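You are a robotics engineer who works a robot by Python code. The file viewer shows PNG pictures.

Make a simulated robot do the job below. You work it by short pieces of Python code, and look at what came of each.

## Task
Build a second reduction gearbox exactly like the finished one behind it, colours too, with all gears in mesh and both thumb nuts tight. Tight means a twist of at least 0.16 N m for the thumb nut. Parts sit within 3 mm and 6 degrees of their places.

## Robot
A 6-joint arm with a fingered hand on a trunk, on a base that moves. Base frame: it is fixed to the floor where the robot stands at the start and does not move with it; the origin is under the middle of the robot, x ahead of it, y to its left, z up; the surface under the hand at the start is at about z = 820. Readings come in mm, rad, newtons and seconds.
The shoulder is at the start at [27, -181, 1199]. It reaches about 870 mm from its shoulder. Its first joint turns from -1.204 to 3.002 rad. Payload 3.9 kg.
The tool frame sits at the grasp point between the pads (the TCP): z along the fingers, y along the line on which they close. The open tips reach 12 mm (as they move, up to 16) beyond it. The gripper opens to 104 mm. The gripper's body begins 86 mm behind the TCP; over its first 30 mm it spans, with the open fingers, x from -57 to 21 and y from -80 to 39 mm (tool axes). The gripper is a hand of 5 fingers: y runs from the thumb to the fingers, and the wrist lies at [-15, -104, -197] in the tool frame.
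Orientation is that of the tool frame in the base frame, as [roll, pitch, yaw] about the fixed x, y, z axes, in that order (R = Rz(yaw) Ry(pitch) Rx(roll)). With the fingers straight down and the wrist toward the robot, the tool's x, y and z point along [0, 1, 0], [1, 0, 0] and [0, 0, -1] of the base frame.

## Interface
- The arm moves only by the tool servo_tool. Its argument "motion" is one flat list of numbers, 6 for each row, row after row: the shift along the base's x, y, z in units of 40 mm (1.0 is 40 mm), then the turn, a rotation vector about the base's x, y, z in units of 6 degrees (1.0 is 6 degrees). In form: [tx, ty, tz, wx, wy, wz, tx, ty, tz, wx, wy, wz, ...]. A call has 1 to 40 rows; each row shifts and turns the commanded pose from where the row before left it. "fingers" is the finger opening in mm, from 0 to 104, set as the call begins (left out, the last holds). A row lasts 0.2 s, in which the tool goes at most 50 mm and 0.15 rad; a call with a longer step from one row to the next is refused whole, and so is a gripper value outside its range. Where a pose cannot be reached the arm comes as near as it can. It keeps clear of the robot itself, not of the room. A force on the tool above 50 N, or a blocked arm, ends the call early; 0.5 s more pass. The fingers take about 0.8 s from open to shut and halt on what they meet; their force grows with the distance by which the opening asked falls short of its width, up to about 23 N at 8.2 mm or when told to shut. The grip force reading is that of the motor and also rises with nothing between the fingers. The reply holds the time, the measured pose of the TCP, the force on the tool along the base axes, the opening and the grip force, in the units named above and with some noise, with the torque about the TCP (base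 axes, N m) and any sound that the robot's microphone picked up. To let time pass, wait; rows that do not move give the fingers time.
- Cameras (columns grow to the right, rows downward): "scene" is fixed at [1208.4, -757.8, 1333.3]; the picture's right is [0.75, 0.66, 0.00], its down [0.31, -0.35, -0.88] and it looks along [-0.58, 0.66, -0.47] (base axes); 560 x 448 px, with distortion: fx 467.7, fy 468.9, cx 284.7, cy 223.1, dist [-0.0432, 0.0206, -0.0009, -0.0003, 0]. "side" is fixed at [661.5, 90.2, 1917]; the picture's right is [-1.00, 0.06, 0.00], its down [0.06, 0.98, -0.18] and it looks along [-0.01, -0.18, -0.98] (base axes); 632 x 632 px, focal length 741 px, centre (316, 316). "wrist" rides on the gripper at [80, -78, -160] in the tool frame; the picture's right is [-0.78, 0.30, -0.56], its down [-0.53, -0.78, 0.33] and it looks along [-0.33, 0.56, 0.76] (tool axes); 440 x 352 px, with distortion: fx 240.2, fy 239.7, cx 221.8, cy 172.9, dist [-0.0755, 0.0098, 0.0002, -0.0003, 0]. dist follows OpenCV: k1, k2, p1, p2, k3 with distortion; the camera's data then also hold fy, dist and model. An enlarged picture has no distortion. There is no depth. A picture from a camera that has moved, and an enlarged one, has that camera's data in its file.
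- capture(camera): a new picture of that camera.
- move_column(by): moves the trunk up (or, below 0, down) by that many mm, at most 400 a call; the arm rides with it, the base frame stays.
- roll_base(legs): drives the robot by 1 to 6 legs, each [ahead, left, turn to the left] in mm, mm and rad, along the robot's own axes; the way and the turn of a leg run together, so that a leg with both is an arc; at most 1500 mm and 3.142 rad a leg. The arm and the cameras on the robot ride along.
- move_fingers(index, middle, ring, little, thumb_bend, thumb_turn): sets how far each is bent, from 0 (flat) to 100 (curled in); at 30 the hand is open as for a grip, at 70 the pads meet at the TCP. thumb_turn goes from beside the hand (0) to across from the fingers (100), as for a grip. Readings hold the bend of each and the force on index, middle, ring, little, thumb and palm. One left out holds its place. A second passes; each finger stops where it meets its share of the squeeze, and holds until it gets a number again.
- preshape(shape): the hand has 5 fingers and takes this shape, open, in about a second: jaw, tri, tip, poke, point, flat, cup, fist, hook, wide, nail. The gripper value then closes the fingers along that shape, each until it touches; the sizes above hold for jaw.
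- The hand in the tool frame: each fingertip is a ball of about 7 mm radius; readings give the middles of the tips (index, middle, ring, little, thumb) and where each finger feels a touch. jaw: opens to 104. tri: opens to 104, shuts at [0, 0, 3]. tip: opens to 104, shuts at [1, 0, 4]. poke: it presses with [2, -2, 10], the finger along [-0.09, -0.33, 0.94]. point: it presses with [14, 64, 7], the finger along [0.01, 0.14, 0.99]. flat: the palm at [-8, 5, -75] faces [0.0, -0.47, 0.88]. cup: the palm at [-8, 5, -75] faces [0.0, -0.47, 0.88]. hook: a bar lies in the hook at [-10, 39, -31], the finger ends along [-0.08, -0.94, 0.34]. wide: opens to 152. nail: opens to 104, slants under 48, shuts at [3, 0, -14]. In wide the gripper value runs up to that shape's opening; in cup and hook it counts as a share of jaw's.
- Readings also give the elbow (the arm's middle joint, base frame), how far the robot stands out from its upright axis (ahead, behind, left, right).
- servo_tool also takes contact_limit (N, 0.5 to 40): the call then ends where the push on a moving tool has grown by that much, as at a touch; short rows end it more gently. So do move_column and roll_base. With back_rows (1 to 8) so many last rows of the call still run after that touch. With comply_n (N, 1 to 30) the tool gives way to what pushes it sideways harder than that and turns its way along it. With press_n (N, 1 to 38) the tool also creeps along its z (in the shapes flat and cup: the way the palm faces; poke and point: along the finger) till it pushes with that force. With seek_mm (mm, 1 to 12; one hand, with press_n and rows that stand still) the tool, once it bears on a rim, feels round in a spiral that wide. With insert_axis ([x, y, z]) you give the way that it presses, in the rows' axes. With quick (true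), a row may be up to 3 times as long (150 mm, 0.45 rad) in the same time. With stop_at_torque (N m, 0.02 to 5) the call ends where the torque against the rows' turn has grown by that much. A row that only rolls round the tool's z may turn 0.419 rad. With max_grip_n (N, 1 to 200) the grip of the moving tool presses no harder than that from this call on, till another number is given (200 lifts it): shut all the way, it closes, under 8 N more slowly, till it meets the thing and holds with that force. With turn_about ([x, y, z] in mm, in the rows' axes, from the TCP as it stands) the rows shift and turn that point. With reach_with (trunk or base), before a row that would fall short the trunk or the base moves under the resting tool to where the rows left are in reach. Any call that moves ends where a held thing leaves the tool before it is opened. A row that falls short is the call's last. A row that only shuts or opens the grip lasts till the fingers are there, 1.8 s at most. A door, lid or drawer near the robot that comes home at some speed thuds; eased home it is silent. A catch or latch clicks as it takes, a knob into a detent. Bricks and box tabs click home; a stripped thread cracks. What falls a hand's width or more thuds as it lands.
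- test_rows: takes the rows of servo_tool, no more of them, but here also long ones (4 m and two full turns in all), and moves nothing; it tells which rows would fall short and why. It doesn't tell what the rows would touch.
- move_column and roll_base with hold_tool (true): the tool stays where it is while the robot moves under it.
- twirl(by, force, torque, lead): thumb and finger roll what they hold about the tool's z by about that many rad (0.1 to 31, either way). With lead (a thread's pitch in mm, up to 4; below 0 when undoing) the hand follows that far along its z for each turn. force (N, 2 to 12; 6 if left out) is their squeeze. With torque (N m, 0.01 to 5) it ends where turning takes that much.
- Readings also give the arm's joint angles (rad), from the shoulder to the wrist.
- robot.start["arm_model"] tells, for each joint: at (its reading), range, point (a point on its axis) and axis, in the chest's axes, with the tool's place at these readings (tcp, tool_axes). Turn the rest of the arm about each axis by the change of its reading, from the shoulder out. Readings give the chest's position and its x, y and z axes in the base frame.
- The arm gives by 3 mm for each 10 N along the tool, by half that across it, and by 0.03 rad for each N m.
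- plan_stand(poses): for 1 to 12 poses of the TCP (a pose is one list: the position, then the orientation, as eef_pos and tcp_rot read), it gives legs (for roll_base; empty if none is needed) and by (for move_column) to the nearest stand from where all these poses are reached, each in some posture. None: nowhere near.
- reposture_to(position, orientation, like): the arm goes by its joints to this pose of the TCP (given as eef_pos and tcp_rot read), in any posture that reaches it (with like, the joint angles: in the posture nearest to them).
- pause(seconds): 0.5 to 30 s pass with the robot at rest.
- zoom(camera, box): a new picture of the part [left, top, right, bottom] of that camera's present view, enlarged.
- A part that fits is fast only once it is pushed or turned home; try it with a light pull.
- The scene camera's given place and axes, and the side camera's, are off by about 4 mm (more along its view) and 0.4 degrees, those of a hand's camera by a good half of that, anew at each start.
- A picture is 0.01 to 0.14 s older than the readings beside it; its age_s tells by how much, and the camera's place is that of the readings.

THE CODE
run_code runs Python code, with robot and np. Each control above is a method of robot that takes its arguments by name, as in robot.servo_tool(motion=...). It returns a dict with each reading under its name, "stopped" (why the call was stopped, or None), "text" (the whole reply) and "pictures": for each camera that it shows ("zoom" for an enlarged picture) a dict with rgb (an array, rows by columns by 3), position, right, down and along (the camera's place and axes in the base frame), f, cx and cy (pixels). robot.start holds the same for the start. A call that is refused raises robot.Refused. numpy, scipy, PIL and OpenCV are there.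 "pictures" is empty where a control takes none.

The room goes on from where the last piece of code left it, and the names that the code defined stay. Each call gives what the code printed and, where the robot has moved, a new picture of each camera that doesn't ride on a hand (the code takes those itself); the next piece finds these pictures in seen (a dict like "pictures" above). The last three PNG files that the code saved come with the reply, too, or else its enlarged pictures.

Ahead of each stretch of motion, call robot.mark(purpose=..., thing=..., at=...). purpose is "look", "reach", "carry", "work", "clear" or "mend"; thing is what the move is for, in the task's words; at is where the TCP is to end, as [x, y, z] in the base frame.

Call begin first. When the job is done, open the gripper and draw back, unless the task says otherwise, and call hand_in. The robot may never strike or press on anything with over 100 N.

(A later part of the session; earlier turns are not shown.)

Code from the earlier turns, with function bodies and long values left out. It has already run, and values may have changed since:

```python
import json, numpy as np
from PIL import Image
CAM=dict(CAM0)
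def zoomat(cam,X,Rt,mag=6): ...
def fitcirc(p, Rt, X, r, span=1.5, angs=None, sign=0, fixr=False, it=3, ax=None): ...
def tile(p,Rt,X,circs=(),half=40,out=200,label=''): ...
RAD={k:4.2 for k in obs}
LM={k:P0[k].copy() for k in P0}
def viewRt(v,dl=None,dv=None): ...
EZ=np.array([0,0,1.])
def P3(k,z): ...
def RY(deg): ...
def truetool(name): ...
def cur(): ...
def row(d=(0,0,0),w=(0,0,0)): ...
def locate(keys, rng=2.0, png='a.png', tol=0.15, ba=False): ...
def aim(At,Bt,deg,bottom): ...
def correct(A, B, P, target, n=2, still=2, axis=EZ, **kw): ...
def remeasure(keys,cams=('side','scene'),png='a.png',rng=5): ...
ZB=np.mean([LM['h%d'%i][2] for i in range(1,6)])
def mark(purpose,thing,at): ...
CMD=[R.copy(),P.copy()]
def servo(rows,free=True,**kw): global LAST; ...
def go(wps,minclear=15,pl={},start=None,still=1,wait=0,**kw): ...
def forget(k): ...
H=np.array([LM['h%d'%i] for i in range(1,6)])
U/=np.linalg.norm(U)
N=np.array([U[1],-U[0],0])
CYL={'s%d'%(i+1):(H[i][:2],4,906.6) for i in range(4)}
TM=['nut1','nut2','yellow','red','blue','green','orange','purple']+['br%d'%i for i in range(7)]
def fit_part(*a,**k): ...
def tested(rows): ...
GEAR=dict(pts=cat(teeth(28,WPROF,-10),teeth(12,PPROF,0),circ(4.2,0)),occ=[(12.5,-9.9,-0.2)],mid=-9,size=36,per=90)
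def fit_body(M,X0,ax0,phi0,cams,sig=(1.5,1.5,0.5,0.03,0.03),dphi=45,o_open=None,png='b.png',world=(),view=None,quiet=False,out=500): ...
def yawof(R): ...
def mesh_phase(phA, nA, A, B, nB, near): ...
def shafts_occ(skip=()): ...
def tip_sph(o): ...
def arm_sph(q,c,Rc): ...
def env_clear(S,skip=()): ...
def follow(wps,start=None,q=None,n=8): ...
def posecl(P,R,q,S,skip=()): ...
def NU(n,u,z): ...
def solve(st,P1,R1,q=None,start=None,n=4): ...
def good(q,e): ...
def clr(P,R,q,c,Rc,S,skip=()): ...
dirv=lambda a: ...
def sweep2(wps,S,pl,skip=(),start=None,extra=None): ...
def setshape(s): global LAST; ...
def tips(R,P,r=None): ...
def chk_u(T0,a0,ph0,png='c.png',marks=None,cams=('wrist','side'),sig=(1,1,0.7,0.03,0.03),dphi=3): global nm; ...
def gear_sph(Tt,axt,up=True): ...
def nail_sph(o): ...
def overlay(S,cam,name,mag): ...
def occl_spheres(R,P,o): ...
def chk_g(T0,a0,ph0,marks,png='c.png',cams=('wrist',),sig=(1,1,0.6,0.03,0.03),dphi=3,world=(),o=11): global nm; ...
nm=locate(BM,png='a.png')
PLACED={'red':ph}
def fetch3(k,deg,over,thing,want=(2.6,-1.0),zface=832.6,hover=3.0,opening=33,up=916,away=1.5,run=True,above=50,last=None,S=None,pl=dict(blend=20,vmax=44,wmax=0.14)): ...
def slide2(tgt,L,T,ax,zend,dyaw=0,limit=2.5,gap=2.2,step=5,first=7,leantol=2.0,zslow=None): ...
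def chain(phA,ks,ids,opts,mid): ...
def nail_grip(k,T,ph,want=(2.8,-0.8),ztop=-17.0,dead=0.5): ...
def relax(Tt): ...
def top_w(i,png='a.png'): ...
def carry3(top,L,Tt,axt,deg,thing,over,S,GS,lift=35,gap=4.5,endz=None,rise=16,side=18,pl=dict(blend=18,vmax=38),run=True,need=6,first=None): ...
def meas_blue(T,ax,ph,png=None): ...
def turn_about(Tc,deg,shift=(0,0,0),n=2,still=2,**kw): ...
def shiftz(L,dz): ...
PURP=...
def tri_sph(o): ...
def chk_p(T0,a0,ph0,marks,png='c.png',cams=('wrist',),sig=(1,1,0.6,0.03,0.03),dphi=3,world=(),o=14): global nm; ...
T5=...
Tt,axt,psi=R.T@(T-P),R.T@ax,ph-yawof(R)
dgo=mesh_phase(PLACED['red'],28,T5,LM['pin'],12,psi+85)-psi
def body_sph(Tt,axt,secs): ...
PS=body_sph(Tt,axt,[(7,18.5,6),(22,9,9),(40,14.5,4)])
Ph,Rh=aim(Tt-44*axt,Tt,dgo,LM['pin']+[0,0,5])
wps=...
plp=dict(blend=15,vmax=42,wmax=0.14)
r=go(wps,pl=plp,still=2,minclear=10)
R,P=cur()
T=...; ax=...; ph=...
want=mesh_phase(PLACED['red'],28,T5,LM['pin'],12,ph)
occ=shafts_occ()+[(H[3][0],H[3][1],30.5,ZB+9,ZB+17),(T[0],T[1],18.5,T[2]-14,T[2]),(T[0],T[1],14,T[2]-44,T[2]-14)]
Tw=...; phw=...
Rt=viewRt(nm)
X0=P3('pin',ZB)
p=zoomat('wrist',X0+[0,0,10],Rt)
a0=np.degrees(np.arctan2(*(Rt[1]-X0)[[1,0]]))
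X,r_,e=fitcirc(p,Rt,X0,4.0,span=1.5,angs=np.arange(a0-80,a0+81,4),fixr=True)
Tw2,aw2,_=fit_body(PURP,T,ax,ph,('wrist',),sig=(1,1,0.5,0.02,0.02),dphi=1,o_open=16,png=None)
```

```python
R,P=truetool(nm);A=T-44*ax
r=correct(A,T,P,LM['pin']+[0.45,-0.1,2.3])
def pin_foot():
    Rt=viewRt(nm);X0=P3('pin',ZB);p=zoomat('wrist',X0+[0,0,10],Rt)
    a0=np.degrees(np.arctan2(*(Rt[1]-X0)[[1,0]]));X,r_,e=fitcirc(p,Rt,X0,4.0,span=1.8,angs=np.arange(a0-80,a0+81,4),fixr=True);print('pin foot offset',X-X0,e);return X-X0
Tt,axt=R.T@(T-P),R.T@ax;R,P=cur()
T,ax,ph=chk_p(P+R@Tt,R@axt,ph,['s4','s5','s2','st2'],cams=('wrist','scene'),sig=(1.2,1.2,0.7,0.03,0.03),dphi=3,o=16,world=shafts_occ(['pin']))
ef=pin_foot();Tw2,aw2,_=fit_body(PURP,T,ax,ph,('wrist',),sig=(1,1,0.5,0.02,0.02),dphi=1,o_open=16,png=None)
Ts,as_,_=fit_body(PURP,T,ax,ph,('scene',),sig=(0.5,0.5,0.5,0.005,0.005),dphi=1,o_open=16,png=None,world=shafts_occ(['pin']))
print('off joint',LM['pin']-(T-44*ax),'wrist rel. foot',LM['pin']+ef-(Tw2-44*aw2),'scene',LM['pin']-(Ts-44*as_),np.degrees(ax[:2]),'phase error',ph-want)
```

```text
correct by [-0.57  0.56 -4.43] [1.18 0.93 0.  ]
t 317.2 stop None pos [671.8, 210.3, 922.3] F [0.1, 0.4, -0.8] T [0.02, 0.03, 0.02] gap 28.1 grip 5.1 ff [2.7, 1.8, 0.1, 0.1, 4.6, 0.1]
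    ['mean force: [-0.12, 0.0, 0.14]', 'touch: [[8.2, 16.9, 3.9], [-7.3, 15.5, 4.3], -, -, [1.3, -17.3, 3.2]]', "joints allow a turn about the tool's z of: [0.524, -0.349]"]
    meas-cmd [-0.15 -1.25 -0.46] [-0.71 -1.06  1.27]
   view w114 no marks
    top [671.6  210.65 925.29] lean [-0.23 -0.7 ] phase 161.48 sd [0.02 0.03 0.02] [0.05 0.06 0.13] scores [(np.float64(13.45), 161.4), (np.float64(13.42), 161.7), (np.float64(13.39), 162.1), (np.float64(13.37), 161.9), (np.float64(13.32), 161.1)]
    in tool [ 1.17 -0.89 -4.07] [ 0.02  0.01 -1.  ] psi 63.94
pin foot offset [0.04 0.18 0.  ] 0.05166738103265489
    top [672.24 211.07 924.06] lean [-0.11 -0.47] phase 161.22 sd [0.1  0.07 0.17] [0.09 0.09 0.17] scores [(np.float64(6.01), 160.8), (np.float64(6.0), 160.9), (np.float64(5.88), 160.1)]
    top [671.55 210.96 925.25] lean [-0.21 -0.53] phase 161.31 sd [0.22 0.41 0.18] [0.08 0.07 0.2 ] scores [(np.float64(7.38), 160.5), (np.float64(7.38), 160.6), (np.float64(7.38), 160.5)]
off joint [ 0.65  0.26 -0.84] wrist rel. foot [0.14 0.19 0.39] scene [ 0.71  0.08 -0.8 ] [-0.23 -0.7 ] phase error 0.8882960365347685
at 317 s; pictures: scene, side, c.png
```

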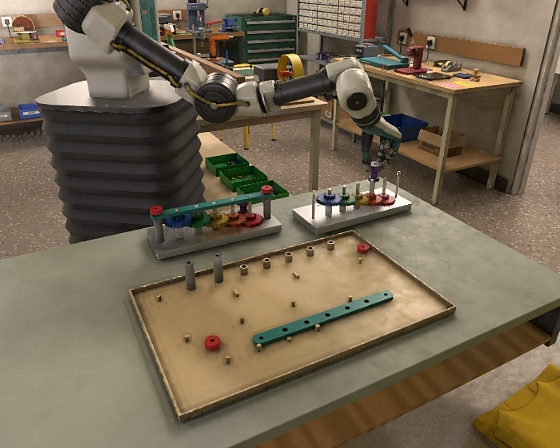

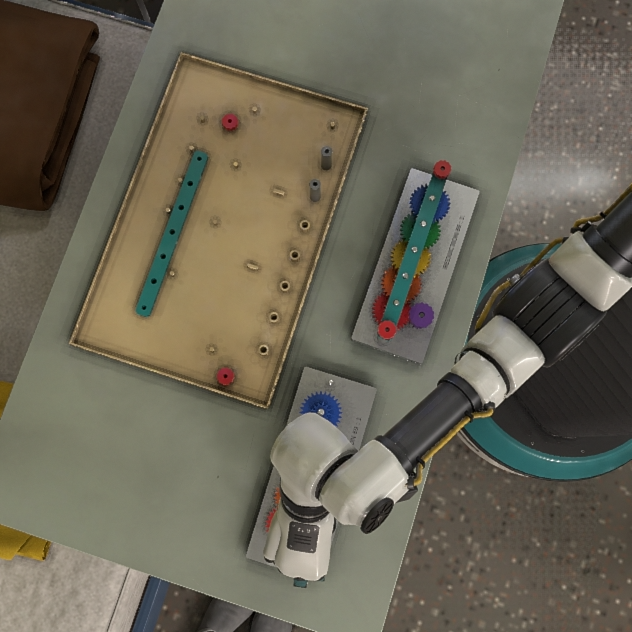

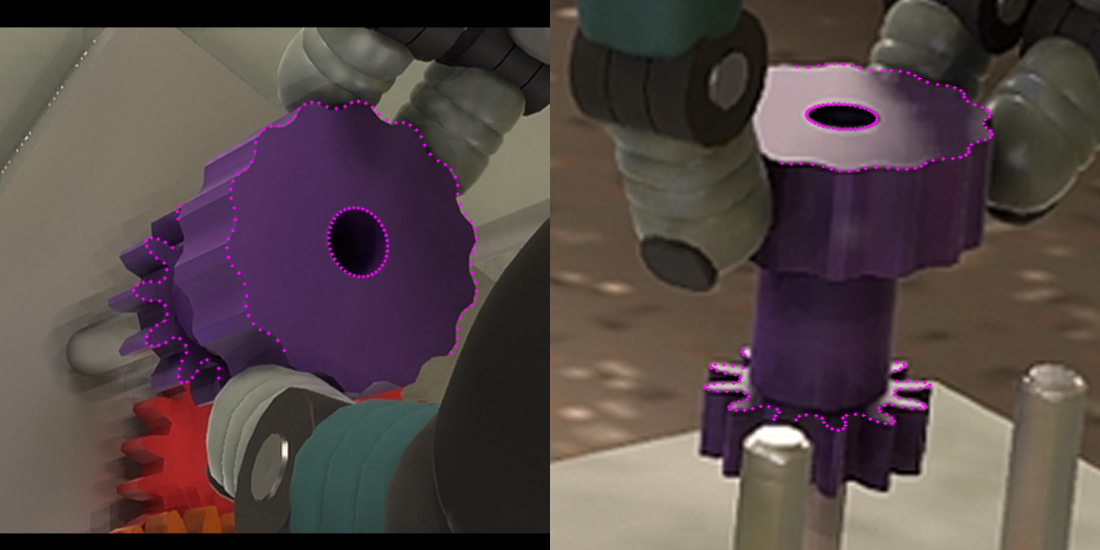

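```python
rows=row([0.2,0.1,-3])+row([0,0,-4])+row([0,0,-5])*4+row([0,0,-3.4])*4+row()
r=servo(tested(rows),contact_limit=3.0);print(r['fingertips'],r.get('touch'))
R,P=cur()
T,ax,ph=chk_p(P+R@Tt,EZ,ph,['s4','s5','s2','st2'],cams=('wrist','scene'),sig=(1.0,1.0,1.0,0.01,0.01),dphi=4,o=16,world=shafts_occ(['pin']))
print('bottom above plate',T[2]-44-ZB,'phase error',ph-want)
```

```text
t 319.3 stop stopped in row 8: the force on the tool changed by as much as was asked; the commanded pose now lies on the row's line, as far along as the tool got pos [671.5, 211.5, 895.7] F [0.7, 1.8, -0.8] T [0.03, -0.05, 0.02] gap 27.9 grip 5.4 ff [3.4, 2.5, 0.0, 0.0, 4.2, 0.1]
    ['touch: [[8.3, 16.9, 3.4], [-6.2, 16.5, 4.1], -, -, [0.5, -17.1, 2.0]]', "joints allow a turn about the tool's z of: [0.524, -0.349]", "stopped in row 8: the force on the tool changed by as much as was asked; the commanded pose now lies on the row's line, as far along as the tool got"]
[[9.2, 22.3, 4.2], [-8.7, 21.8, 4.3], [-25.1, -4.1, -64.0], [-36.1, -5.8, -69.3], [-0.2, -23.5, 3.9]] [[8.3, 16.9, 3.4], [-6.2, 16.5, 4.1], None, None, [0.5, -17.1, 2.0]]
   view w115 ['s4'] d [ 0.68 -0.41  0.14  0.3   0.37 -0.21] res mm 0.01
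    top [671.86 210.98 897.87] lean [-1.27 -0.76] phase 161.77 sd [0.02 0.02 0.02] [0.06 0.06 0.12] scores [(np.float64(13.06), 162.7), (np.float64(12.94), 161.9), (np.float64(12.93), 162.4), (np.float64(12.69), 162.4), (np.float64(12.53), 162.3)]
    in tool [ 0.72 -0.21 -3.24] [ 0.04  0.   -1.  ] psi 64.23
bottom above plate 13.170827486620283 phase error 1.1865625763469723
at 319 s; pictures: scene, side, c.png
```

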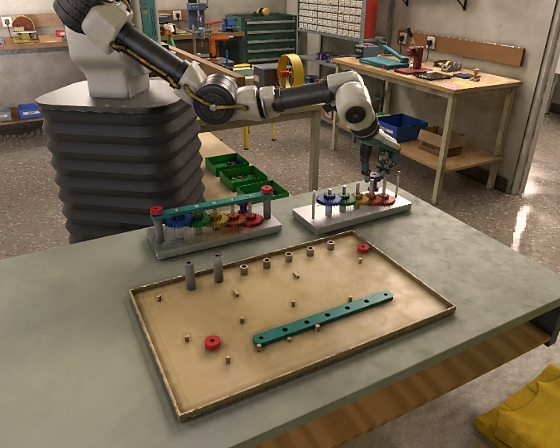

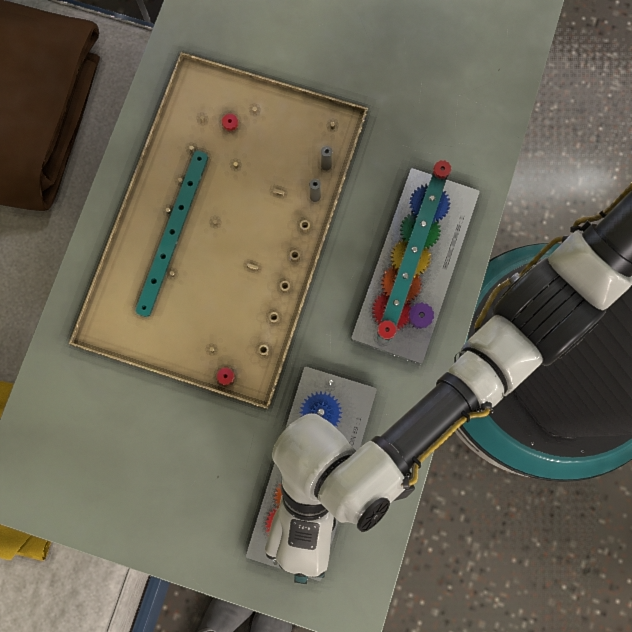

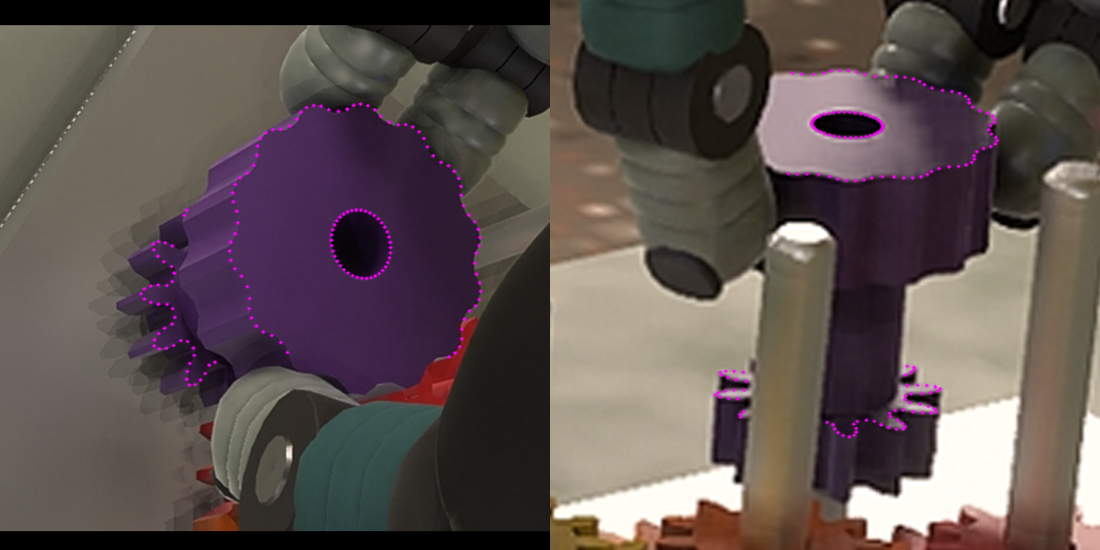

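```python
rows=row([0.5,0.45,-2])+row([0,0,-2.8])*4+row()*2
r=servo(tested(rows),contact_limit=3.5);print(r['fingertips'],r.get('touch'))
R,P=cur()
T,ax,ph=chk_p(P+R@Tt,EZ,ph,['s4','s5','s2','st2'],cams=('wrist','scene'),sig=(1.0,1.0,1.0,0.01,0.01),dphi=4,o=16,world=shafts_occ(['pin'])+[(H[3][0],H[3][1],30,ZB+9,ZB+17),(H[2][0],H[2][1],30,ZB+18,ZB+26)])
print('bottom above plate',T[2]-44-ZB,'phase error',ph-want)
```

```text
t 320.9 stop None pos [672.4, 210.8, 881.7] F [2.2, -1.6, -0.3] T [-0.04, -0.03, 0.0] gap 27.8 grip 5.3 ff [2.8, 2.2, 0.1, 0.0, 5.0, 0.0]
    ['mean force: [2.36, -0.52, 0.71]', 'touch: [[6.4, 16.9, 4.8], [-6.9, 15.6, 4.0], -, -, [0.8, -16.8, 3.0]]', "joints allow a turn about the tool's z of: [0.524, -0.349]"]
    meas-cmd [ 0.31 -0.34  0.29] [-1.26 -1.06  0.8 ]
[[9.2, 22.3, 4.2], [-8.4, 21.2, 3.6], [-25.1, -4.1, -64.0], [-36.1, -5.8, -69.3], [0.1, -22.7, 3.1]] [[6.4, 16.9, 4.8], [-6.9, 15.6, 4.0], None, None, [0.8, -16.8, 3.0]]
   view w116 ['s4'] d [ 0.14 -0.17  0.07  0.13  0.08 -0.06] res mm 0.00
    top [671.99 211.33 885.88] lean [-0.81 -0.27] phase 160.18 sd [0.02 0.03 0.02] [0.06 0.06 0.13] scores [(np.float64(13.49), 160.4), (np.float64(13.47), 160.1), (np.float64(13.46), 160.3), (np.float64(13.45), 160.5), (np.float64(13.41), 160.6)]
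    in tool [ 0.81 -0.47 -3.44] [ 0.03  0.01 -1.  ] psi 62.56
bottom above plate 1.1888193766382074 phase error -0.4035871281576533
at 321 s; pictures: scene, side, c.png
```

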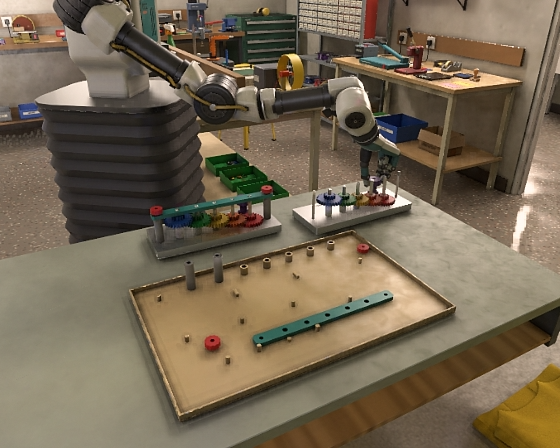

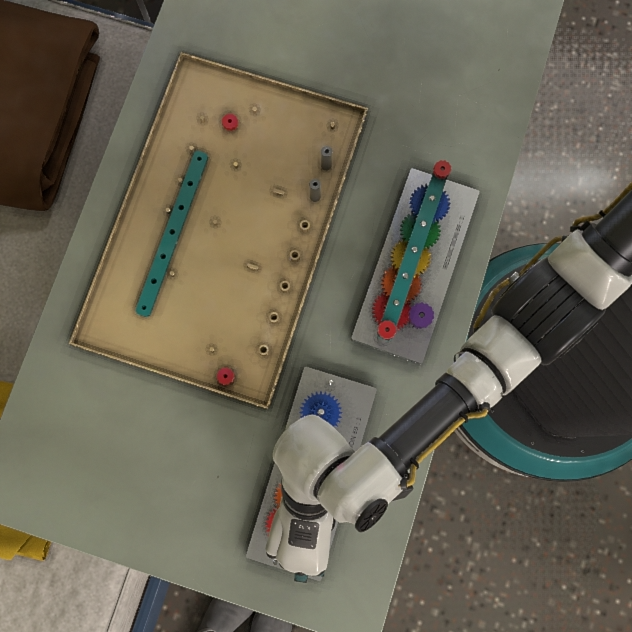

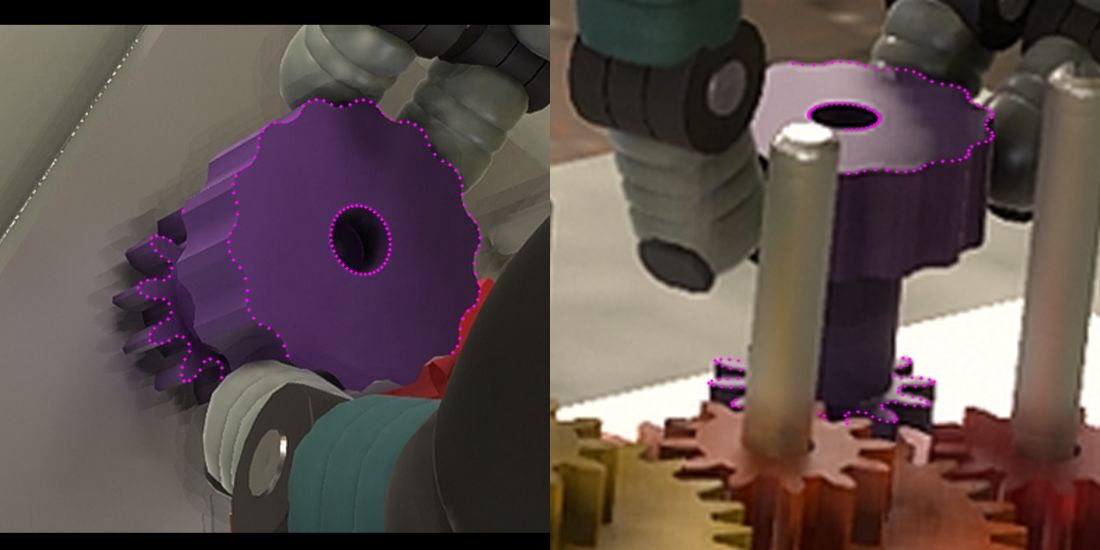

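```python
R,P=CMD
CYL['kn']=(LM['pin'][:2],18,ZB+44)
mark('clear','purple knob',P+[0,0,55])
wps=[(P+[0,0,42],R),(P+[0,0,58]+8*N-20*U,RY(92))]
sweep2(wps,tri_sph(20),dict(blend=14,vmax=36),skip=['kn','pin'])
r=go(wps,pl=dict(blend=14,vmax=36,vend=14),wait=1,still=0,fingers=40)
remeasure(['pil2','pil1'],png=None)
Rg=RY(-15);G=P3('pil2',880.6-4.0)-Rg@[0.8,0.2,0]
wps=[(np.array([725,20,945.]),RY(55)),(np.array([700,-190,940.]),RY(5)),(G+[0,0,36]+3*N,Rg),(G,Rg)]
plp=dict(blend=16,vmax=44,wmax=0.14,v0=14)
sweep2(wps,tri_sph(11),plp)
```

```text
5 hand (11.6, 'st2', 12, 0) arm (120.5, 's2', 4, 0) qmin [ 0.79 -0.15  0.9   0.25 -1.41 -0.73] qmax [ 0.84 -0.14  1.17  0.35 -1.23 -0.58] dq 0.11 every row is in reach
t 323.2 stop None pos [674.7, 189.3, 940.8] F [-0.3, 0.5, -0.1] T [-0.01, 0.04, -0.01] gap 39.4 grip 0.1 ff [0.0, 0.0, 0.0, 0.0, 0.0, 0.0]
    ["joints allow a turn about the tool's z of: [0.524, -0.698]"]
    meas-cmd [ 2.44 -1.08  0.46] [3.23 0.4  2.34]
   rows 6 margin 0.25 clear 130 off [ 2.44 -1.08  0.46] [3.23 0.4  2.34]
pil2 [[-0.14, -0.03]]
pil1 [[0.05, -0.08]]
18 hand (3.1, 'pil2', 4, 17) arm (49.6, 'model', 14, 12) qmin [-0.16 -0.14  1.2  -0.02 -1.65 -0.55] qmax [ 0.77  0.72  2.01  0.24 -1.41  1.39] dq 0.22 every row is in reach
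at 323 s; pictures: scene, side, 2328_zoom.png, 2329_zoom.png, 2330_zoom.png
```

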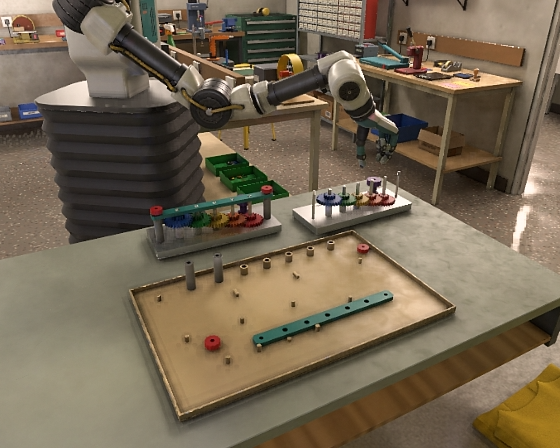

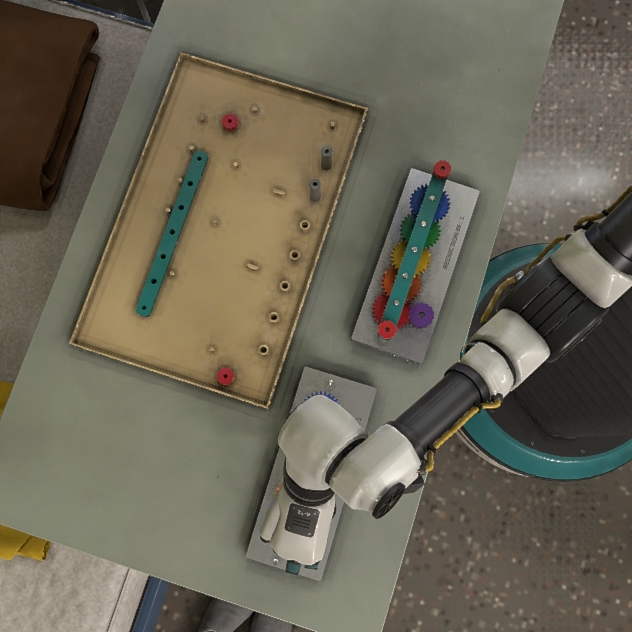

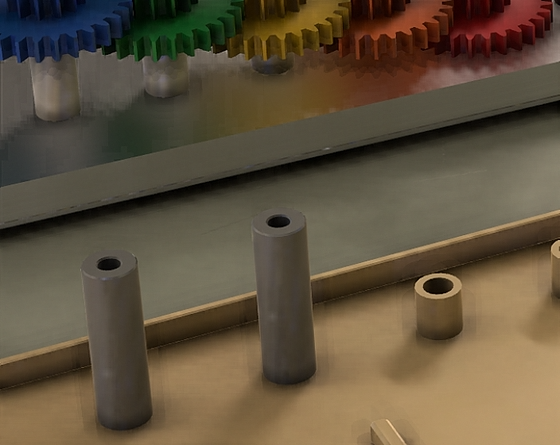

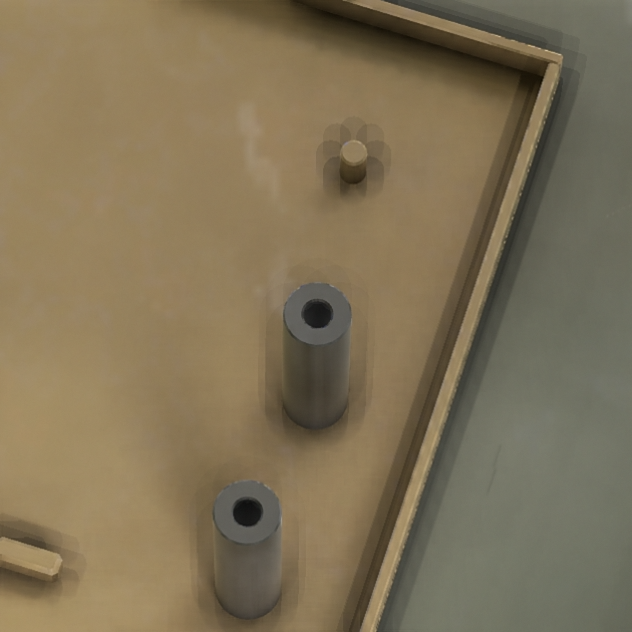

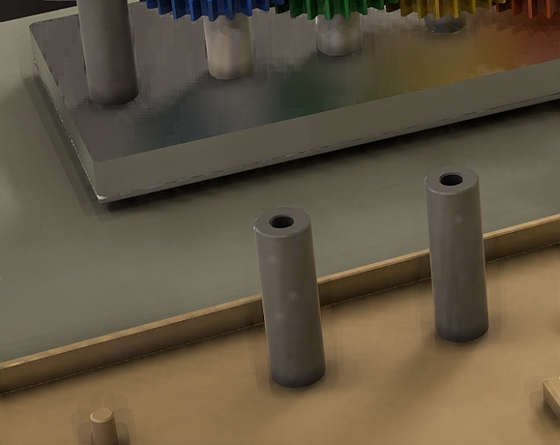

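```python
mark('reach','pillar',G)
sweep2(wps,tri_sph(12.5),plp)
r=go(wps,pl=plp,still=2,fingers=25,minclear=10);print(r['fingertips'])
PILM=[('full',3.3,0.6),('far',7.9,0.5),('sil',7.9,1,55),('near',7.9,55.5)]
nm=locate(TM,png=None);forget(0);R,P=truetool(nm)
T,ax=fit_part(nm,P3('pil2',880.5),EZ,PILM,12.5,sig=(1.2,1.2,0.4,0.01,0.01),png='c.png',cams=('wrist',),size=38)
Tk,ak,phk=fit_body(PURP,P3('pin',ZB+44),EZ,ph,('side','scene'),sig=(0.4,0.4,1.0,0.005,0.005),dphi=5,png='a.png',world=shafts_occ(['pin'])+[(H[3][0],H[3][1],30,ZB+9,ZB+17),(H[2][0],H[2][1],30,ZB+18,ZB+26)]);print('knob bottom',Tk[2]-44-ZB)
```

```text
18 hand (4.5, 'pil2', 4, 17) arm (49.6, 'model', 14, 12) qmin [-0.16 -0.14  1.2  -0.02 -1.65 -0.55] qmax [ 0.77  0.72  2.01  0.24 -1.41  1.39] dq 0.22 every row is in reach
t 327.9 stop None pos [639.3, -287.0, 875.7] F [-1.6, 0.2, -0.1] T [0.0, -0.01, 0.0] gap 25.1 grip 0.1 ff [0.0, 0.0, 0.1, 0.0, 0.0, 0.0]
    ['mean force: [0.31, -0.14, -0.19]', "joints allow a turn about the tool's z of: [0.698, -0.698]"]
    meas-cmd [-0.16 -0.18 -0.57] [-0.43 -2.44 -3.02]
   rows 20 margin 0.26 clear 50 off [-0.16 -0.18 -0.57] [-0.43 -2.44 -3.02]
[[9.6, 19.8, 4.1], [-9.1, 19.2, 4.0], [-24.3, -7.0, -55.2], [-36.7, -8.7, -61.9], [-0.4, -20.7, 3.2]]
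   view w117 ['nut1', 'br0', 'br1', 'br2', 'br3'] d [ 0.55  1.09  1.   -1.37  0.46  0.72] res mm 0.09
    top [ 639.15 -280.27  888.37] lean deg [-0.12  1.33] in tool [  6.72  -2.94 -12.85] sd [0.05 0.24 0.32] [0.11 0.06]
    top [672.75 211.51 884.66] lean [-0.12 -0.  ] phase 156.21 sd [0.02 0.02 0.02] [0.07 0.07 0.11] scores [(np.float64(15.93), 156.2), (np.float64(15.92), 156.3), (np.float64(15.91), 156.4), (np.float64(15.88), 156.2), (np.float64(15.78), 156.3)]
knob bottom -0.03214902959325627
at 328 s; pictures: scene, side, c.png, a.png
```

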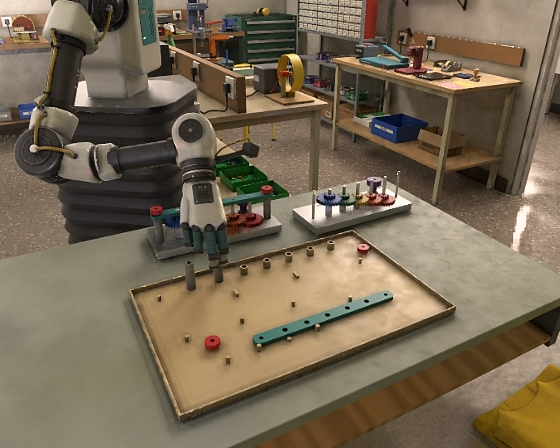

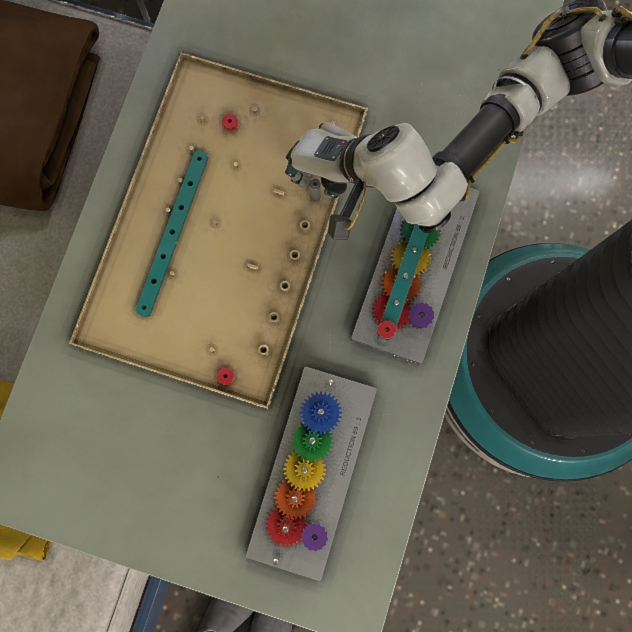

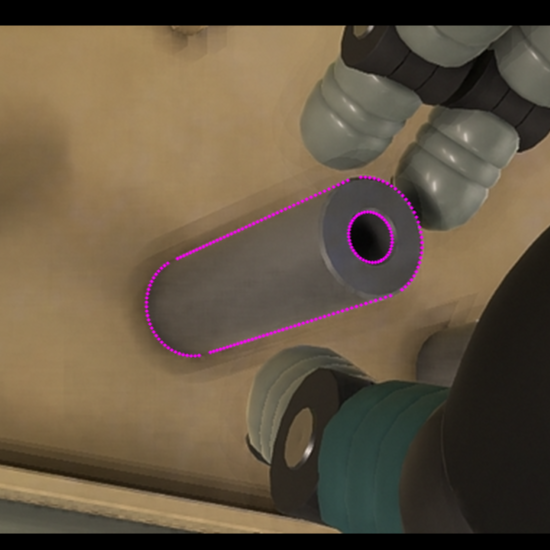

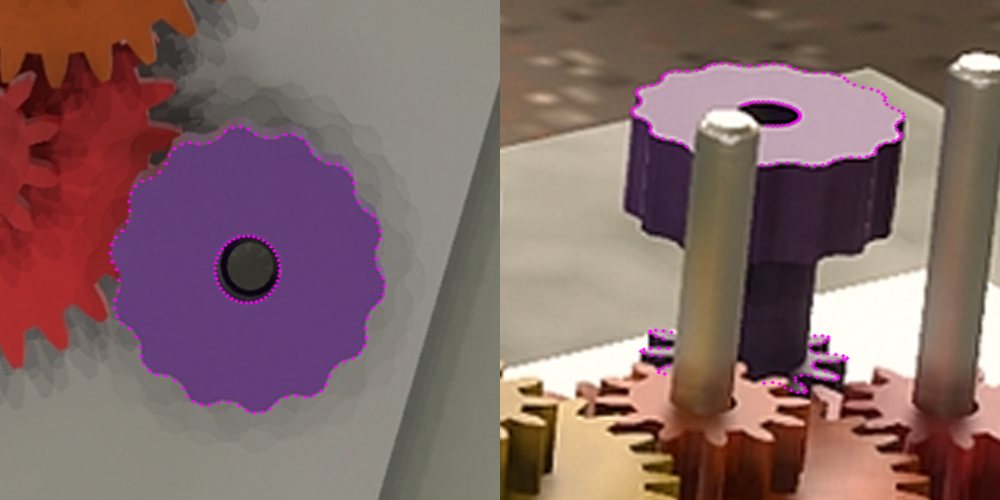

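```python
p=zoomat('side',LM['pil1'],CAM['side']);print(fitcirc(p,CAM['side'],P3('pil1',880.3),8.3,span=0.8,angs=np.arange(200,341,4))[1:],fitcirc(p,CAM['side'],P3('pil1',880.3),3.4,span=0.6)[1:])
for ro in (8.45,8.6):
    PILM=[('full',3.35,0.6),('far',ro-0.05,0.5),('sil',ro,1,55),('near',ro-0.05,55.5)]
    T,ax=fit_part(nm,P3('pil2',880.5),EZ,PILM,12.5,sig=(1.2,1.2,0.4,0.01,0.01),png='c.png',cams=('wrist',),size=38)
print(LM['pil2'])
```

```text
(np.float64(10.436322893312022), 0.2381151241096039) (np.float64(3.0857013212644664), 0.151383754406752)
    top [ 640.17 -285.94  880.27] lean deg [ 0.09 -0.07] in tool [ 2.72  1.19 -4.75] sd [0.05 0.21 0.28] [0.11 0.05]
    top [ 640.49 -287.65  877.86] lean deg [ 0.19 -0.51] in tool [ 1.53  2.43 -2.33] sd [0.06 0.27 0.36] [0.13 0.06]
[ 639.83 -286.    880.1 ]
at 328 s; pictures: c.png
```

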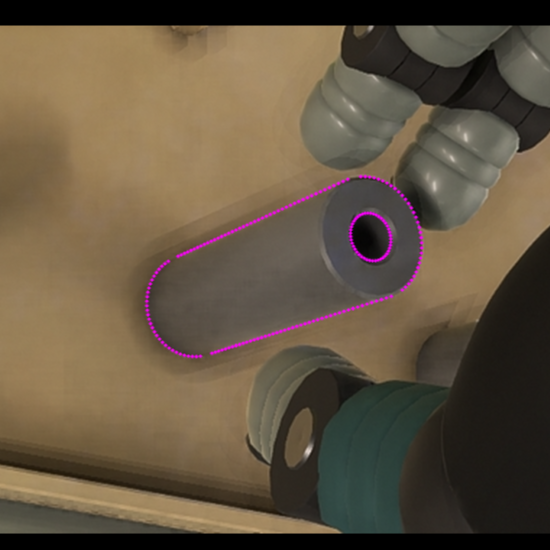

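```python
ro=8.45;PILM=[('full',3.35,0.6),('far',ro-0.05,0.5),('sil',ro,1,55),('near',ro-0.05,55.5)]
def grip_pillar(k,t,want=(0.9,0.3)):
    global nm
    R,P=truetool(nm);d=t[:2]-want;d=np.where(abs(d)<0.8,0,d*0.7)
    r=servo(row(R@np.r_[d,0])+row()*3,fingers=0,max_grip_n=5);print(r['fingertips'],r.get('touch'))
    CYL.pop(k,None)
    nm=locate(TM,png=None);forget(0);R,P=truetool(nm)
    T,ax=fit_part(nm,P3(k,880.5),EZ,PILM,4.5,sig=(1.5,1.5,0.3,0.04,0.04),png='c.png',cams=('wrist','scene'),size=38)
    return R.T@(T-P),R.T@ax
Tt,axt=grip_pillar('pil2',np.array([2.72,1.19]))
print(axt)
for dg in (30,40,50,60,70):
    Ph,Rh=aim(Tt-56*axt,Tt,dg,P3('st2',ZB));S=tri_sph(9)
    print(dg,min(env_clear(np.c_[Ph+[0,0,h]+S[:,:3]@Rh.T,S[:,3]],skip=['st2']) for h in range(0,50,5)))
```

```text
t 329.2 stop None pos [639.3, -285.9, 875.0] F [0.1, -0.1, 1.6] T [0.01, 0.01, -0.04] gap 10.0 grip 3.6 ff [2.6, 1.3, 0.0, 0.0, 3.7, 0.0]
    ['mean force: [-0.31, -0.35, 0.26]', 'touch: [[5.8, 7.0, 4.5], [-5.3, 6.8, 3.9], -, -, [-0.1, -7.0, 3.4]]', "joints allow a turn about the tool's z of: [0.698, -0.698]"]
    meas-cmd [-0.97  0.12 -1.19] [ 0.12 -1.09 -1.68]
[[8.8, 10.9, 4.0], [-8.6, 11.7, 3.8], [-24.6, -7.3, -56.9], [-35.2, -7.5, -63.6], [0.1, -13.2, 2.6]] [[5.8, 7.0, 4.5], [-5.3, 6.8, 3.9], None, None, [-0.1, -7.0, 3.4]]
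   view w118 ['nut1', 'br0', 'br1', 'br2', 'br3'] d [ 0.43 -0.16  0.15  0.07  0.42  1.39] res mm 0.10
    top [ 639.66 -285.59  880.85] lean deg [0.57 0.5 ] in tool [ 0.42 -0.33 -5.12] sd [0.03 0.04 0.04] [0.06 0.05]
[ 0.01  0.   -1.  ]
30 (15.5, 'kn', 1)
40 (14.4, 'kn', 1)
50 (14.4, 'kn', 1)
60 (11.4, 's5', 2)
70 (8.6, 's5', 2)
at 329 s; pictures: scene, side, c.png
```

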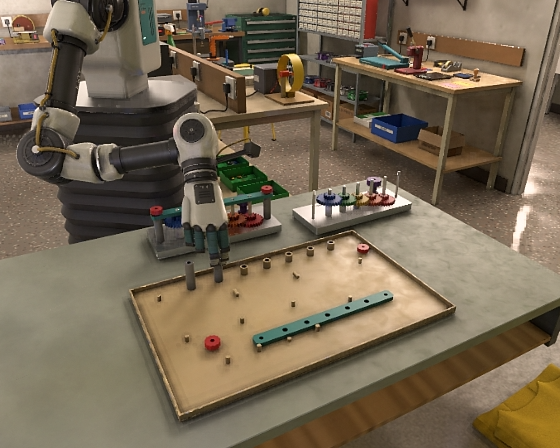

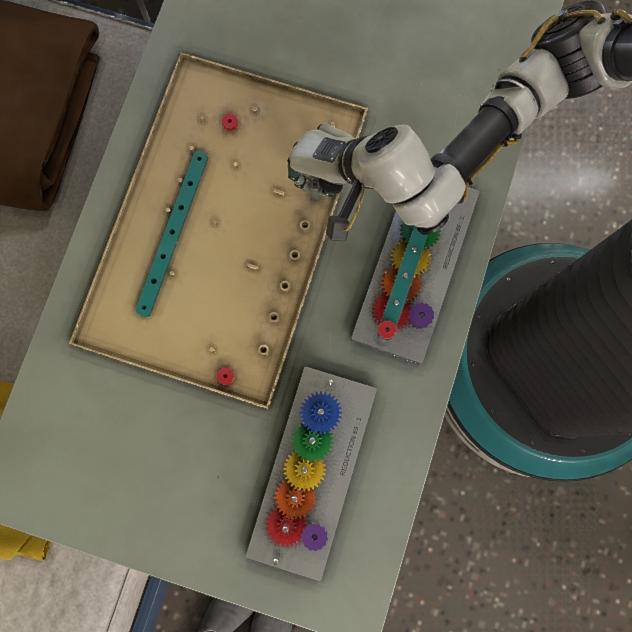

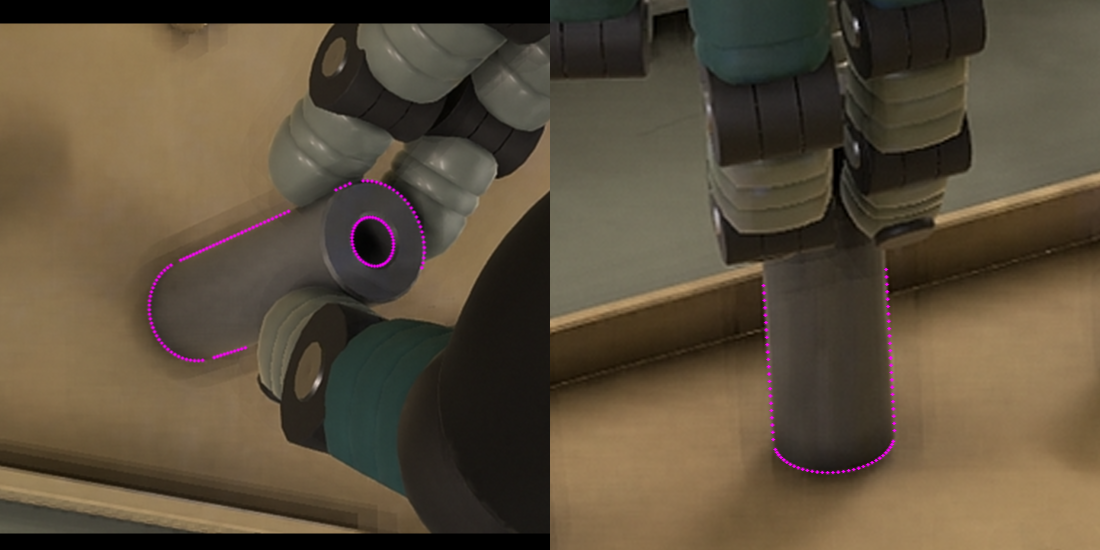

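```python
PLS=body_sph(Tt,axt,[(d_,8.5,8.5) for d_ in (8,18,28,38,47.5)])
def carry4(top,L,Tt,axt,deg,thing,over,S,GS,lift=30,gap=5,endz=None,rise=12,side=22,pl=dict(blend=16,vmax=42,wmax=0.14),run=True):
    Ph,Rh=aim(Tt-L*axt,Tt,deg,np.array(top)+[0,0,gap]);R,P=CMD
    wps=[(P+[0,0,lift],R)]+over+[(Ph+[0,0,rise]+side*N,Rh),(Ph,Rh)]
    sweep2(wps,S,pl);sweep2(wps,GS,pl)
    if not run: return
    mark('carry',thing,np.r_[Ph[:2],endz or Ph[2]])
    r=go(wps,pl=pl,wait=1,still=2,minclear=10);print(r['fingertips'],r.get('touch'));return r
ov=[(np.array([705,-200,935.]),RY(5)),(np.array([765,20,965.]),RY(42))]
carry4(LM['st2'],56,Tt,axt,48,'pillar',ov,tri_sph(5),PLS,run=False)
```

```text
18 hand (27.0, 'pil1', 12, 0) arm (46.9, 'model', 14, 4) qmin [-0.15 -0.28  0.68 -0.34 -1.64  0.15] qmax [ 1.04  0.7   1.99  0.06 -1.09  1.37] dq 0.2 every row is in reach
18 hand (4.8, 'st2', 4, 17) arm (46.9, 'model', 14, 4) qmin [-0.15 -0.28  0.68 -0.34 -1.64  0.15] qmax [ 1.04  0.7   1.99  0.06 -1.09  1.37] dq 0.2 every row is in reach
at 329 s; pictures: scene, side
```

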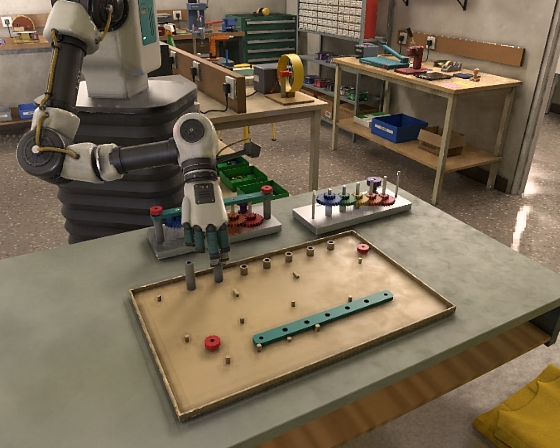

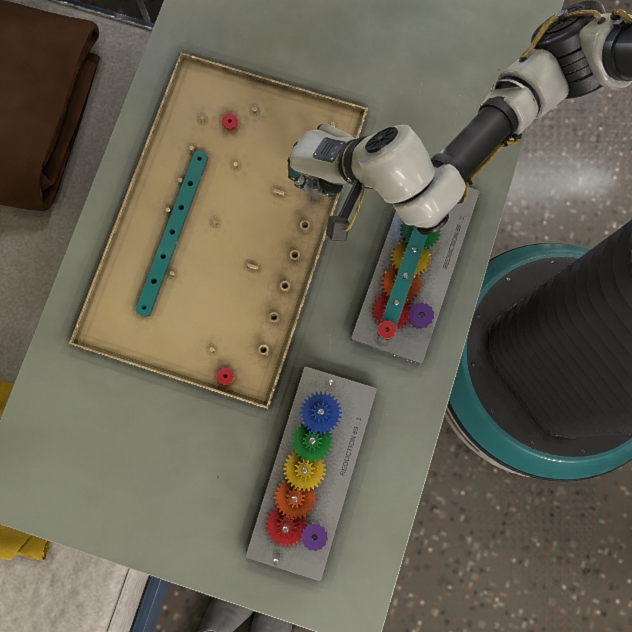

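```python
r=carry4(LM['st2'],56,Tt,axt,48,'pillar',ov,tri_sph(5),PLS,endz=ZB+51)
LM['knob']=Tk.copy();RAD['knob']=4.2
nm=locate(['s3','s4','s5','knob','st2'],png='a.png');R,P=truetool(nm)
T,ax=fit_part(nm,P+R@Tt,R@axt,PILM,4.5,sig=(1.5,1.5,0.7,0.05,0.05),png='c.png',size=38,extra=[LM['st2']])
print('off',LM['st2']-(T-56*ax),np.degrees(ax[:2]))
```

```text
18 hand (27.0, 'pil1', 12, 0) arm (46.9, 'model', 14, 4) qmin [-0.15 -0.28  0.68 -0.34 -1.64  0.15] qmax [ 1.04  0.7   1.99  0.06 -1.09  1.37] dq 0.2 every row is in reach
18 hand (4.8, 'st2', 4, 17) arm (46.9, 'model', 14, 4) qmin [-0.15 -0.28  0.68 -0.34 -1.64  0.15] qmax [ 1.04  0.7   1.99  0.06 -1.09  1.37] dq 0.2 every row is in reach
t 334.3 stop None pos [726.4, 238.2, 969.1] F [-0.3, -0.1, 0.3] T [0.03, 0.0, 0.01] gap 9.8 grip 5.3 ff [3.0, 1.8, 0.1, 0.1, 4.4, 0.0]
    ['mean force: [-0.07, -0.22, -0.11]', 'touch: [[5.2, 7.0, 4.5], [-6.2, 7.3, 2.6], -, -, [0.3, -6.8, 2.5]]', "joints allow a turn about the tool's z of: [0.524, -0.873]"]
    meas-cmd [0.84 1.28 1.57] [-0.21 -4.08 -2.66]
   rows 21 margin 0.13 clear 47 off [0.84 1.28 1.57] [-0.21 -4.08 -2.66]
[[8.8, 10.9, 4.0], [-8.6, 11.7, 3.8], [-24.3, -5.4, -64.2], [-37.0, -5.9, -68.2], [0.1, -13.2, 2.6]] [[5.2, 7.0, 4.5], [-6.2, 7.3, 2.6], None, None, [0.3, -6.8, 2.5]]
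   view w119 ['s4', 's5', 'knob'] d [-0.04 -0.41  0.62  0.64  0.07 -0.03] res mm 0.04
    top [727.37 238.45 973.96] lean deg [1.23 1.76] in tool [ 0.5   0.64 -4.2 ] sd [0.03 0.03 0.02] [0.05 0.05]
off [-1.09 -0.08 -5.87] [1.23 1.76]
at 334 s; pictures: scene, side, a.png, c.png
```

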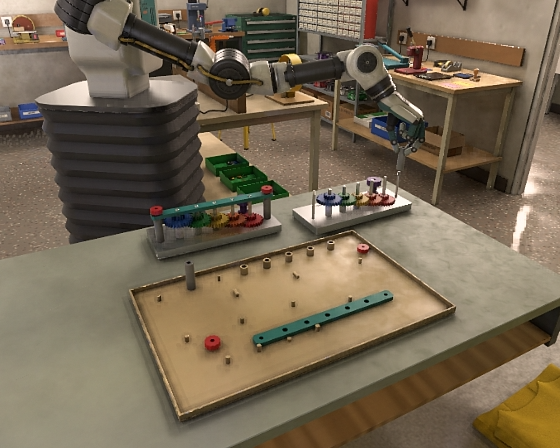

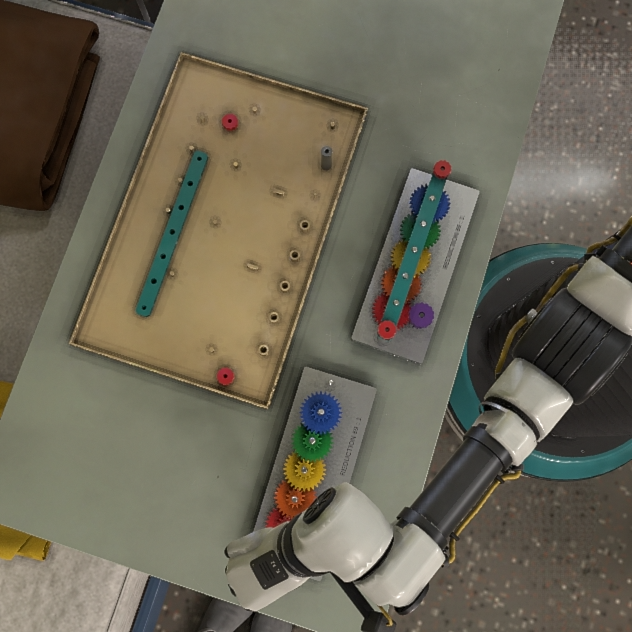

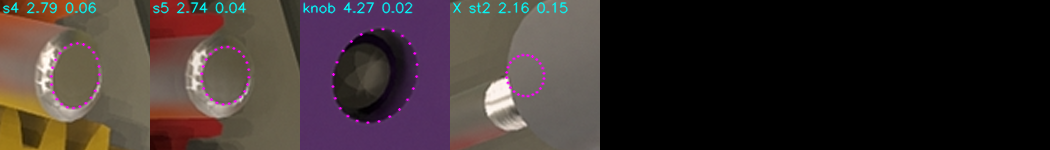

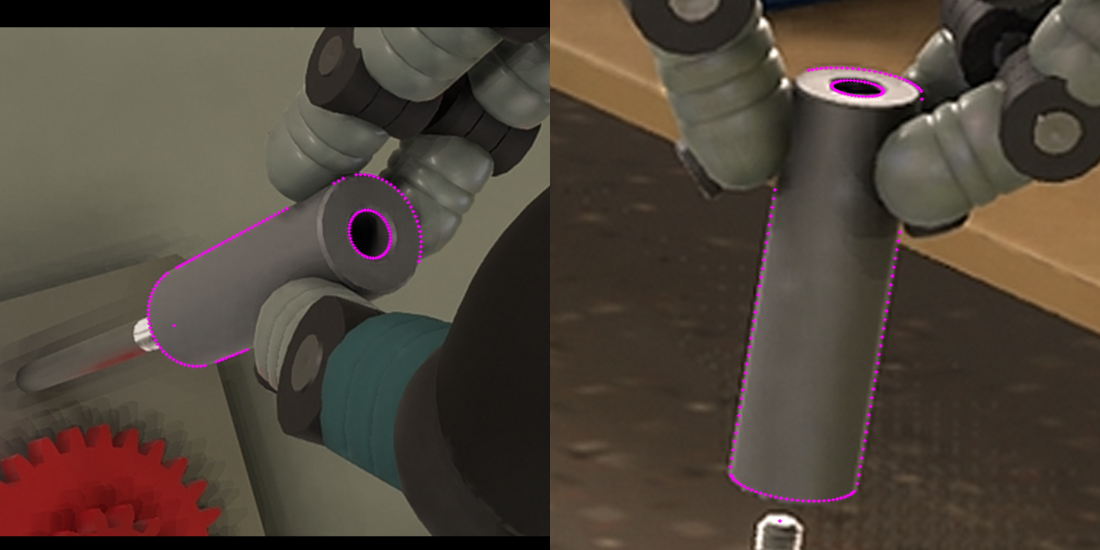

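```python
R,P=truetool(nm);Tt,axt=R.T@(T-P),R.T@ax
r=slide2(LM['st2']+[0.25,0.1,0],56,T,ax,ZB+0.8,leantol=1.5,limit=3.5,gap=2.5);print(r['fingertips'],r.get('touch'))
R,P=cur();print('bottom above plate about',(P+R@(Tt-56*axt))[2]-ZB)
nm=locate(['s3','s4','s5','knob','st2'],png=None);R,P=truetool(nm)
T,ax=fit_part(nm,P+R@Tt,EZ,PILM,4.5,sig=(1.0,1.0,1.0,0.01,0.01),png='c.png',size=38);print('bottom above plate',T[2]-56-ZB)
```

```text
t 338.6 stop None pos [723.5, 236.0, 892.1] F [1.7, 2.9, 1.1] T [-0.01, 0.02, -0.01] gap 8.8 grip 5.3 ff [4.3, 2.1, 0.1, 0.0, 3.8, 0.0]
    ['touch: [[7.3, 6.5, 3.9], [-5.2, 7.3, 4.5], -, -, [0.8, -6.9, 2.9]]', "joints allow a turn about the tool's z of: [0.349, -0.698]"]
    meas-cmd [-0.45  0.3   1.13] [-0.18 -0.72 -2.8 ]
[[10.1, 11.1, 4.1], [-9.1, 11.4, 3.5], [-24.3, -5.4, -64.2], [-37.0, -5.9, -68.2], [1.4, -13.3, 2.4]] [[7.3, 6.5, 3.9], [-5.2, 7.3, 4.5], None, None, [0.8, -6.9, 2.9]]
bottom above plate about 0.581463546674513
   view w120 ['s4', 'knob', 'st2'] d [ 0.3   0.11  1.85  0.06  0.13 -1.58] res mm 0.12
    top [724.51 236.36 897.68] lean deg [-0.73  0.44] in tool [ 1.71  0.66 -4.84] sd [0.03 0.03 0.02] [0.05 0.05]
bottom above plate 0.9887240532656278
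at 339 s; pictures: scene, side, c.png
```

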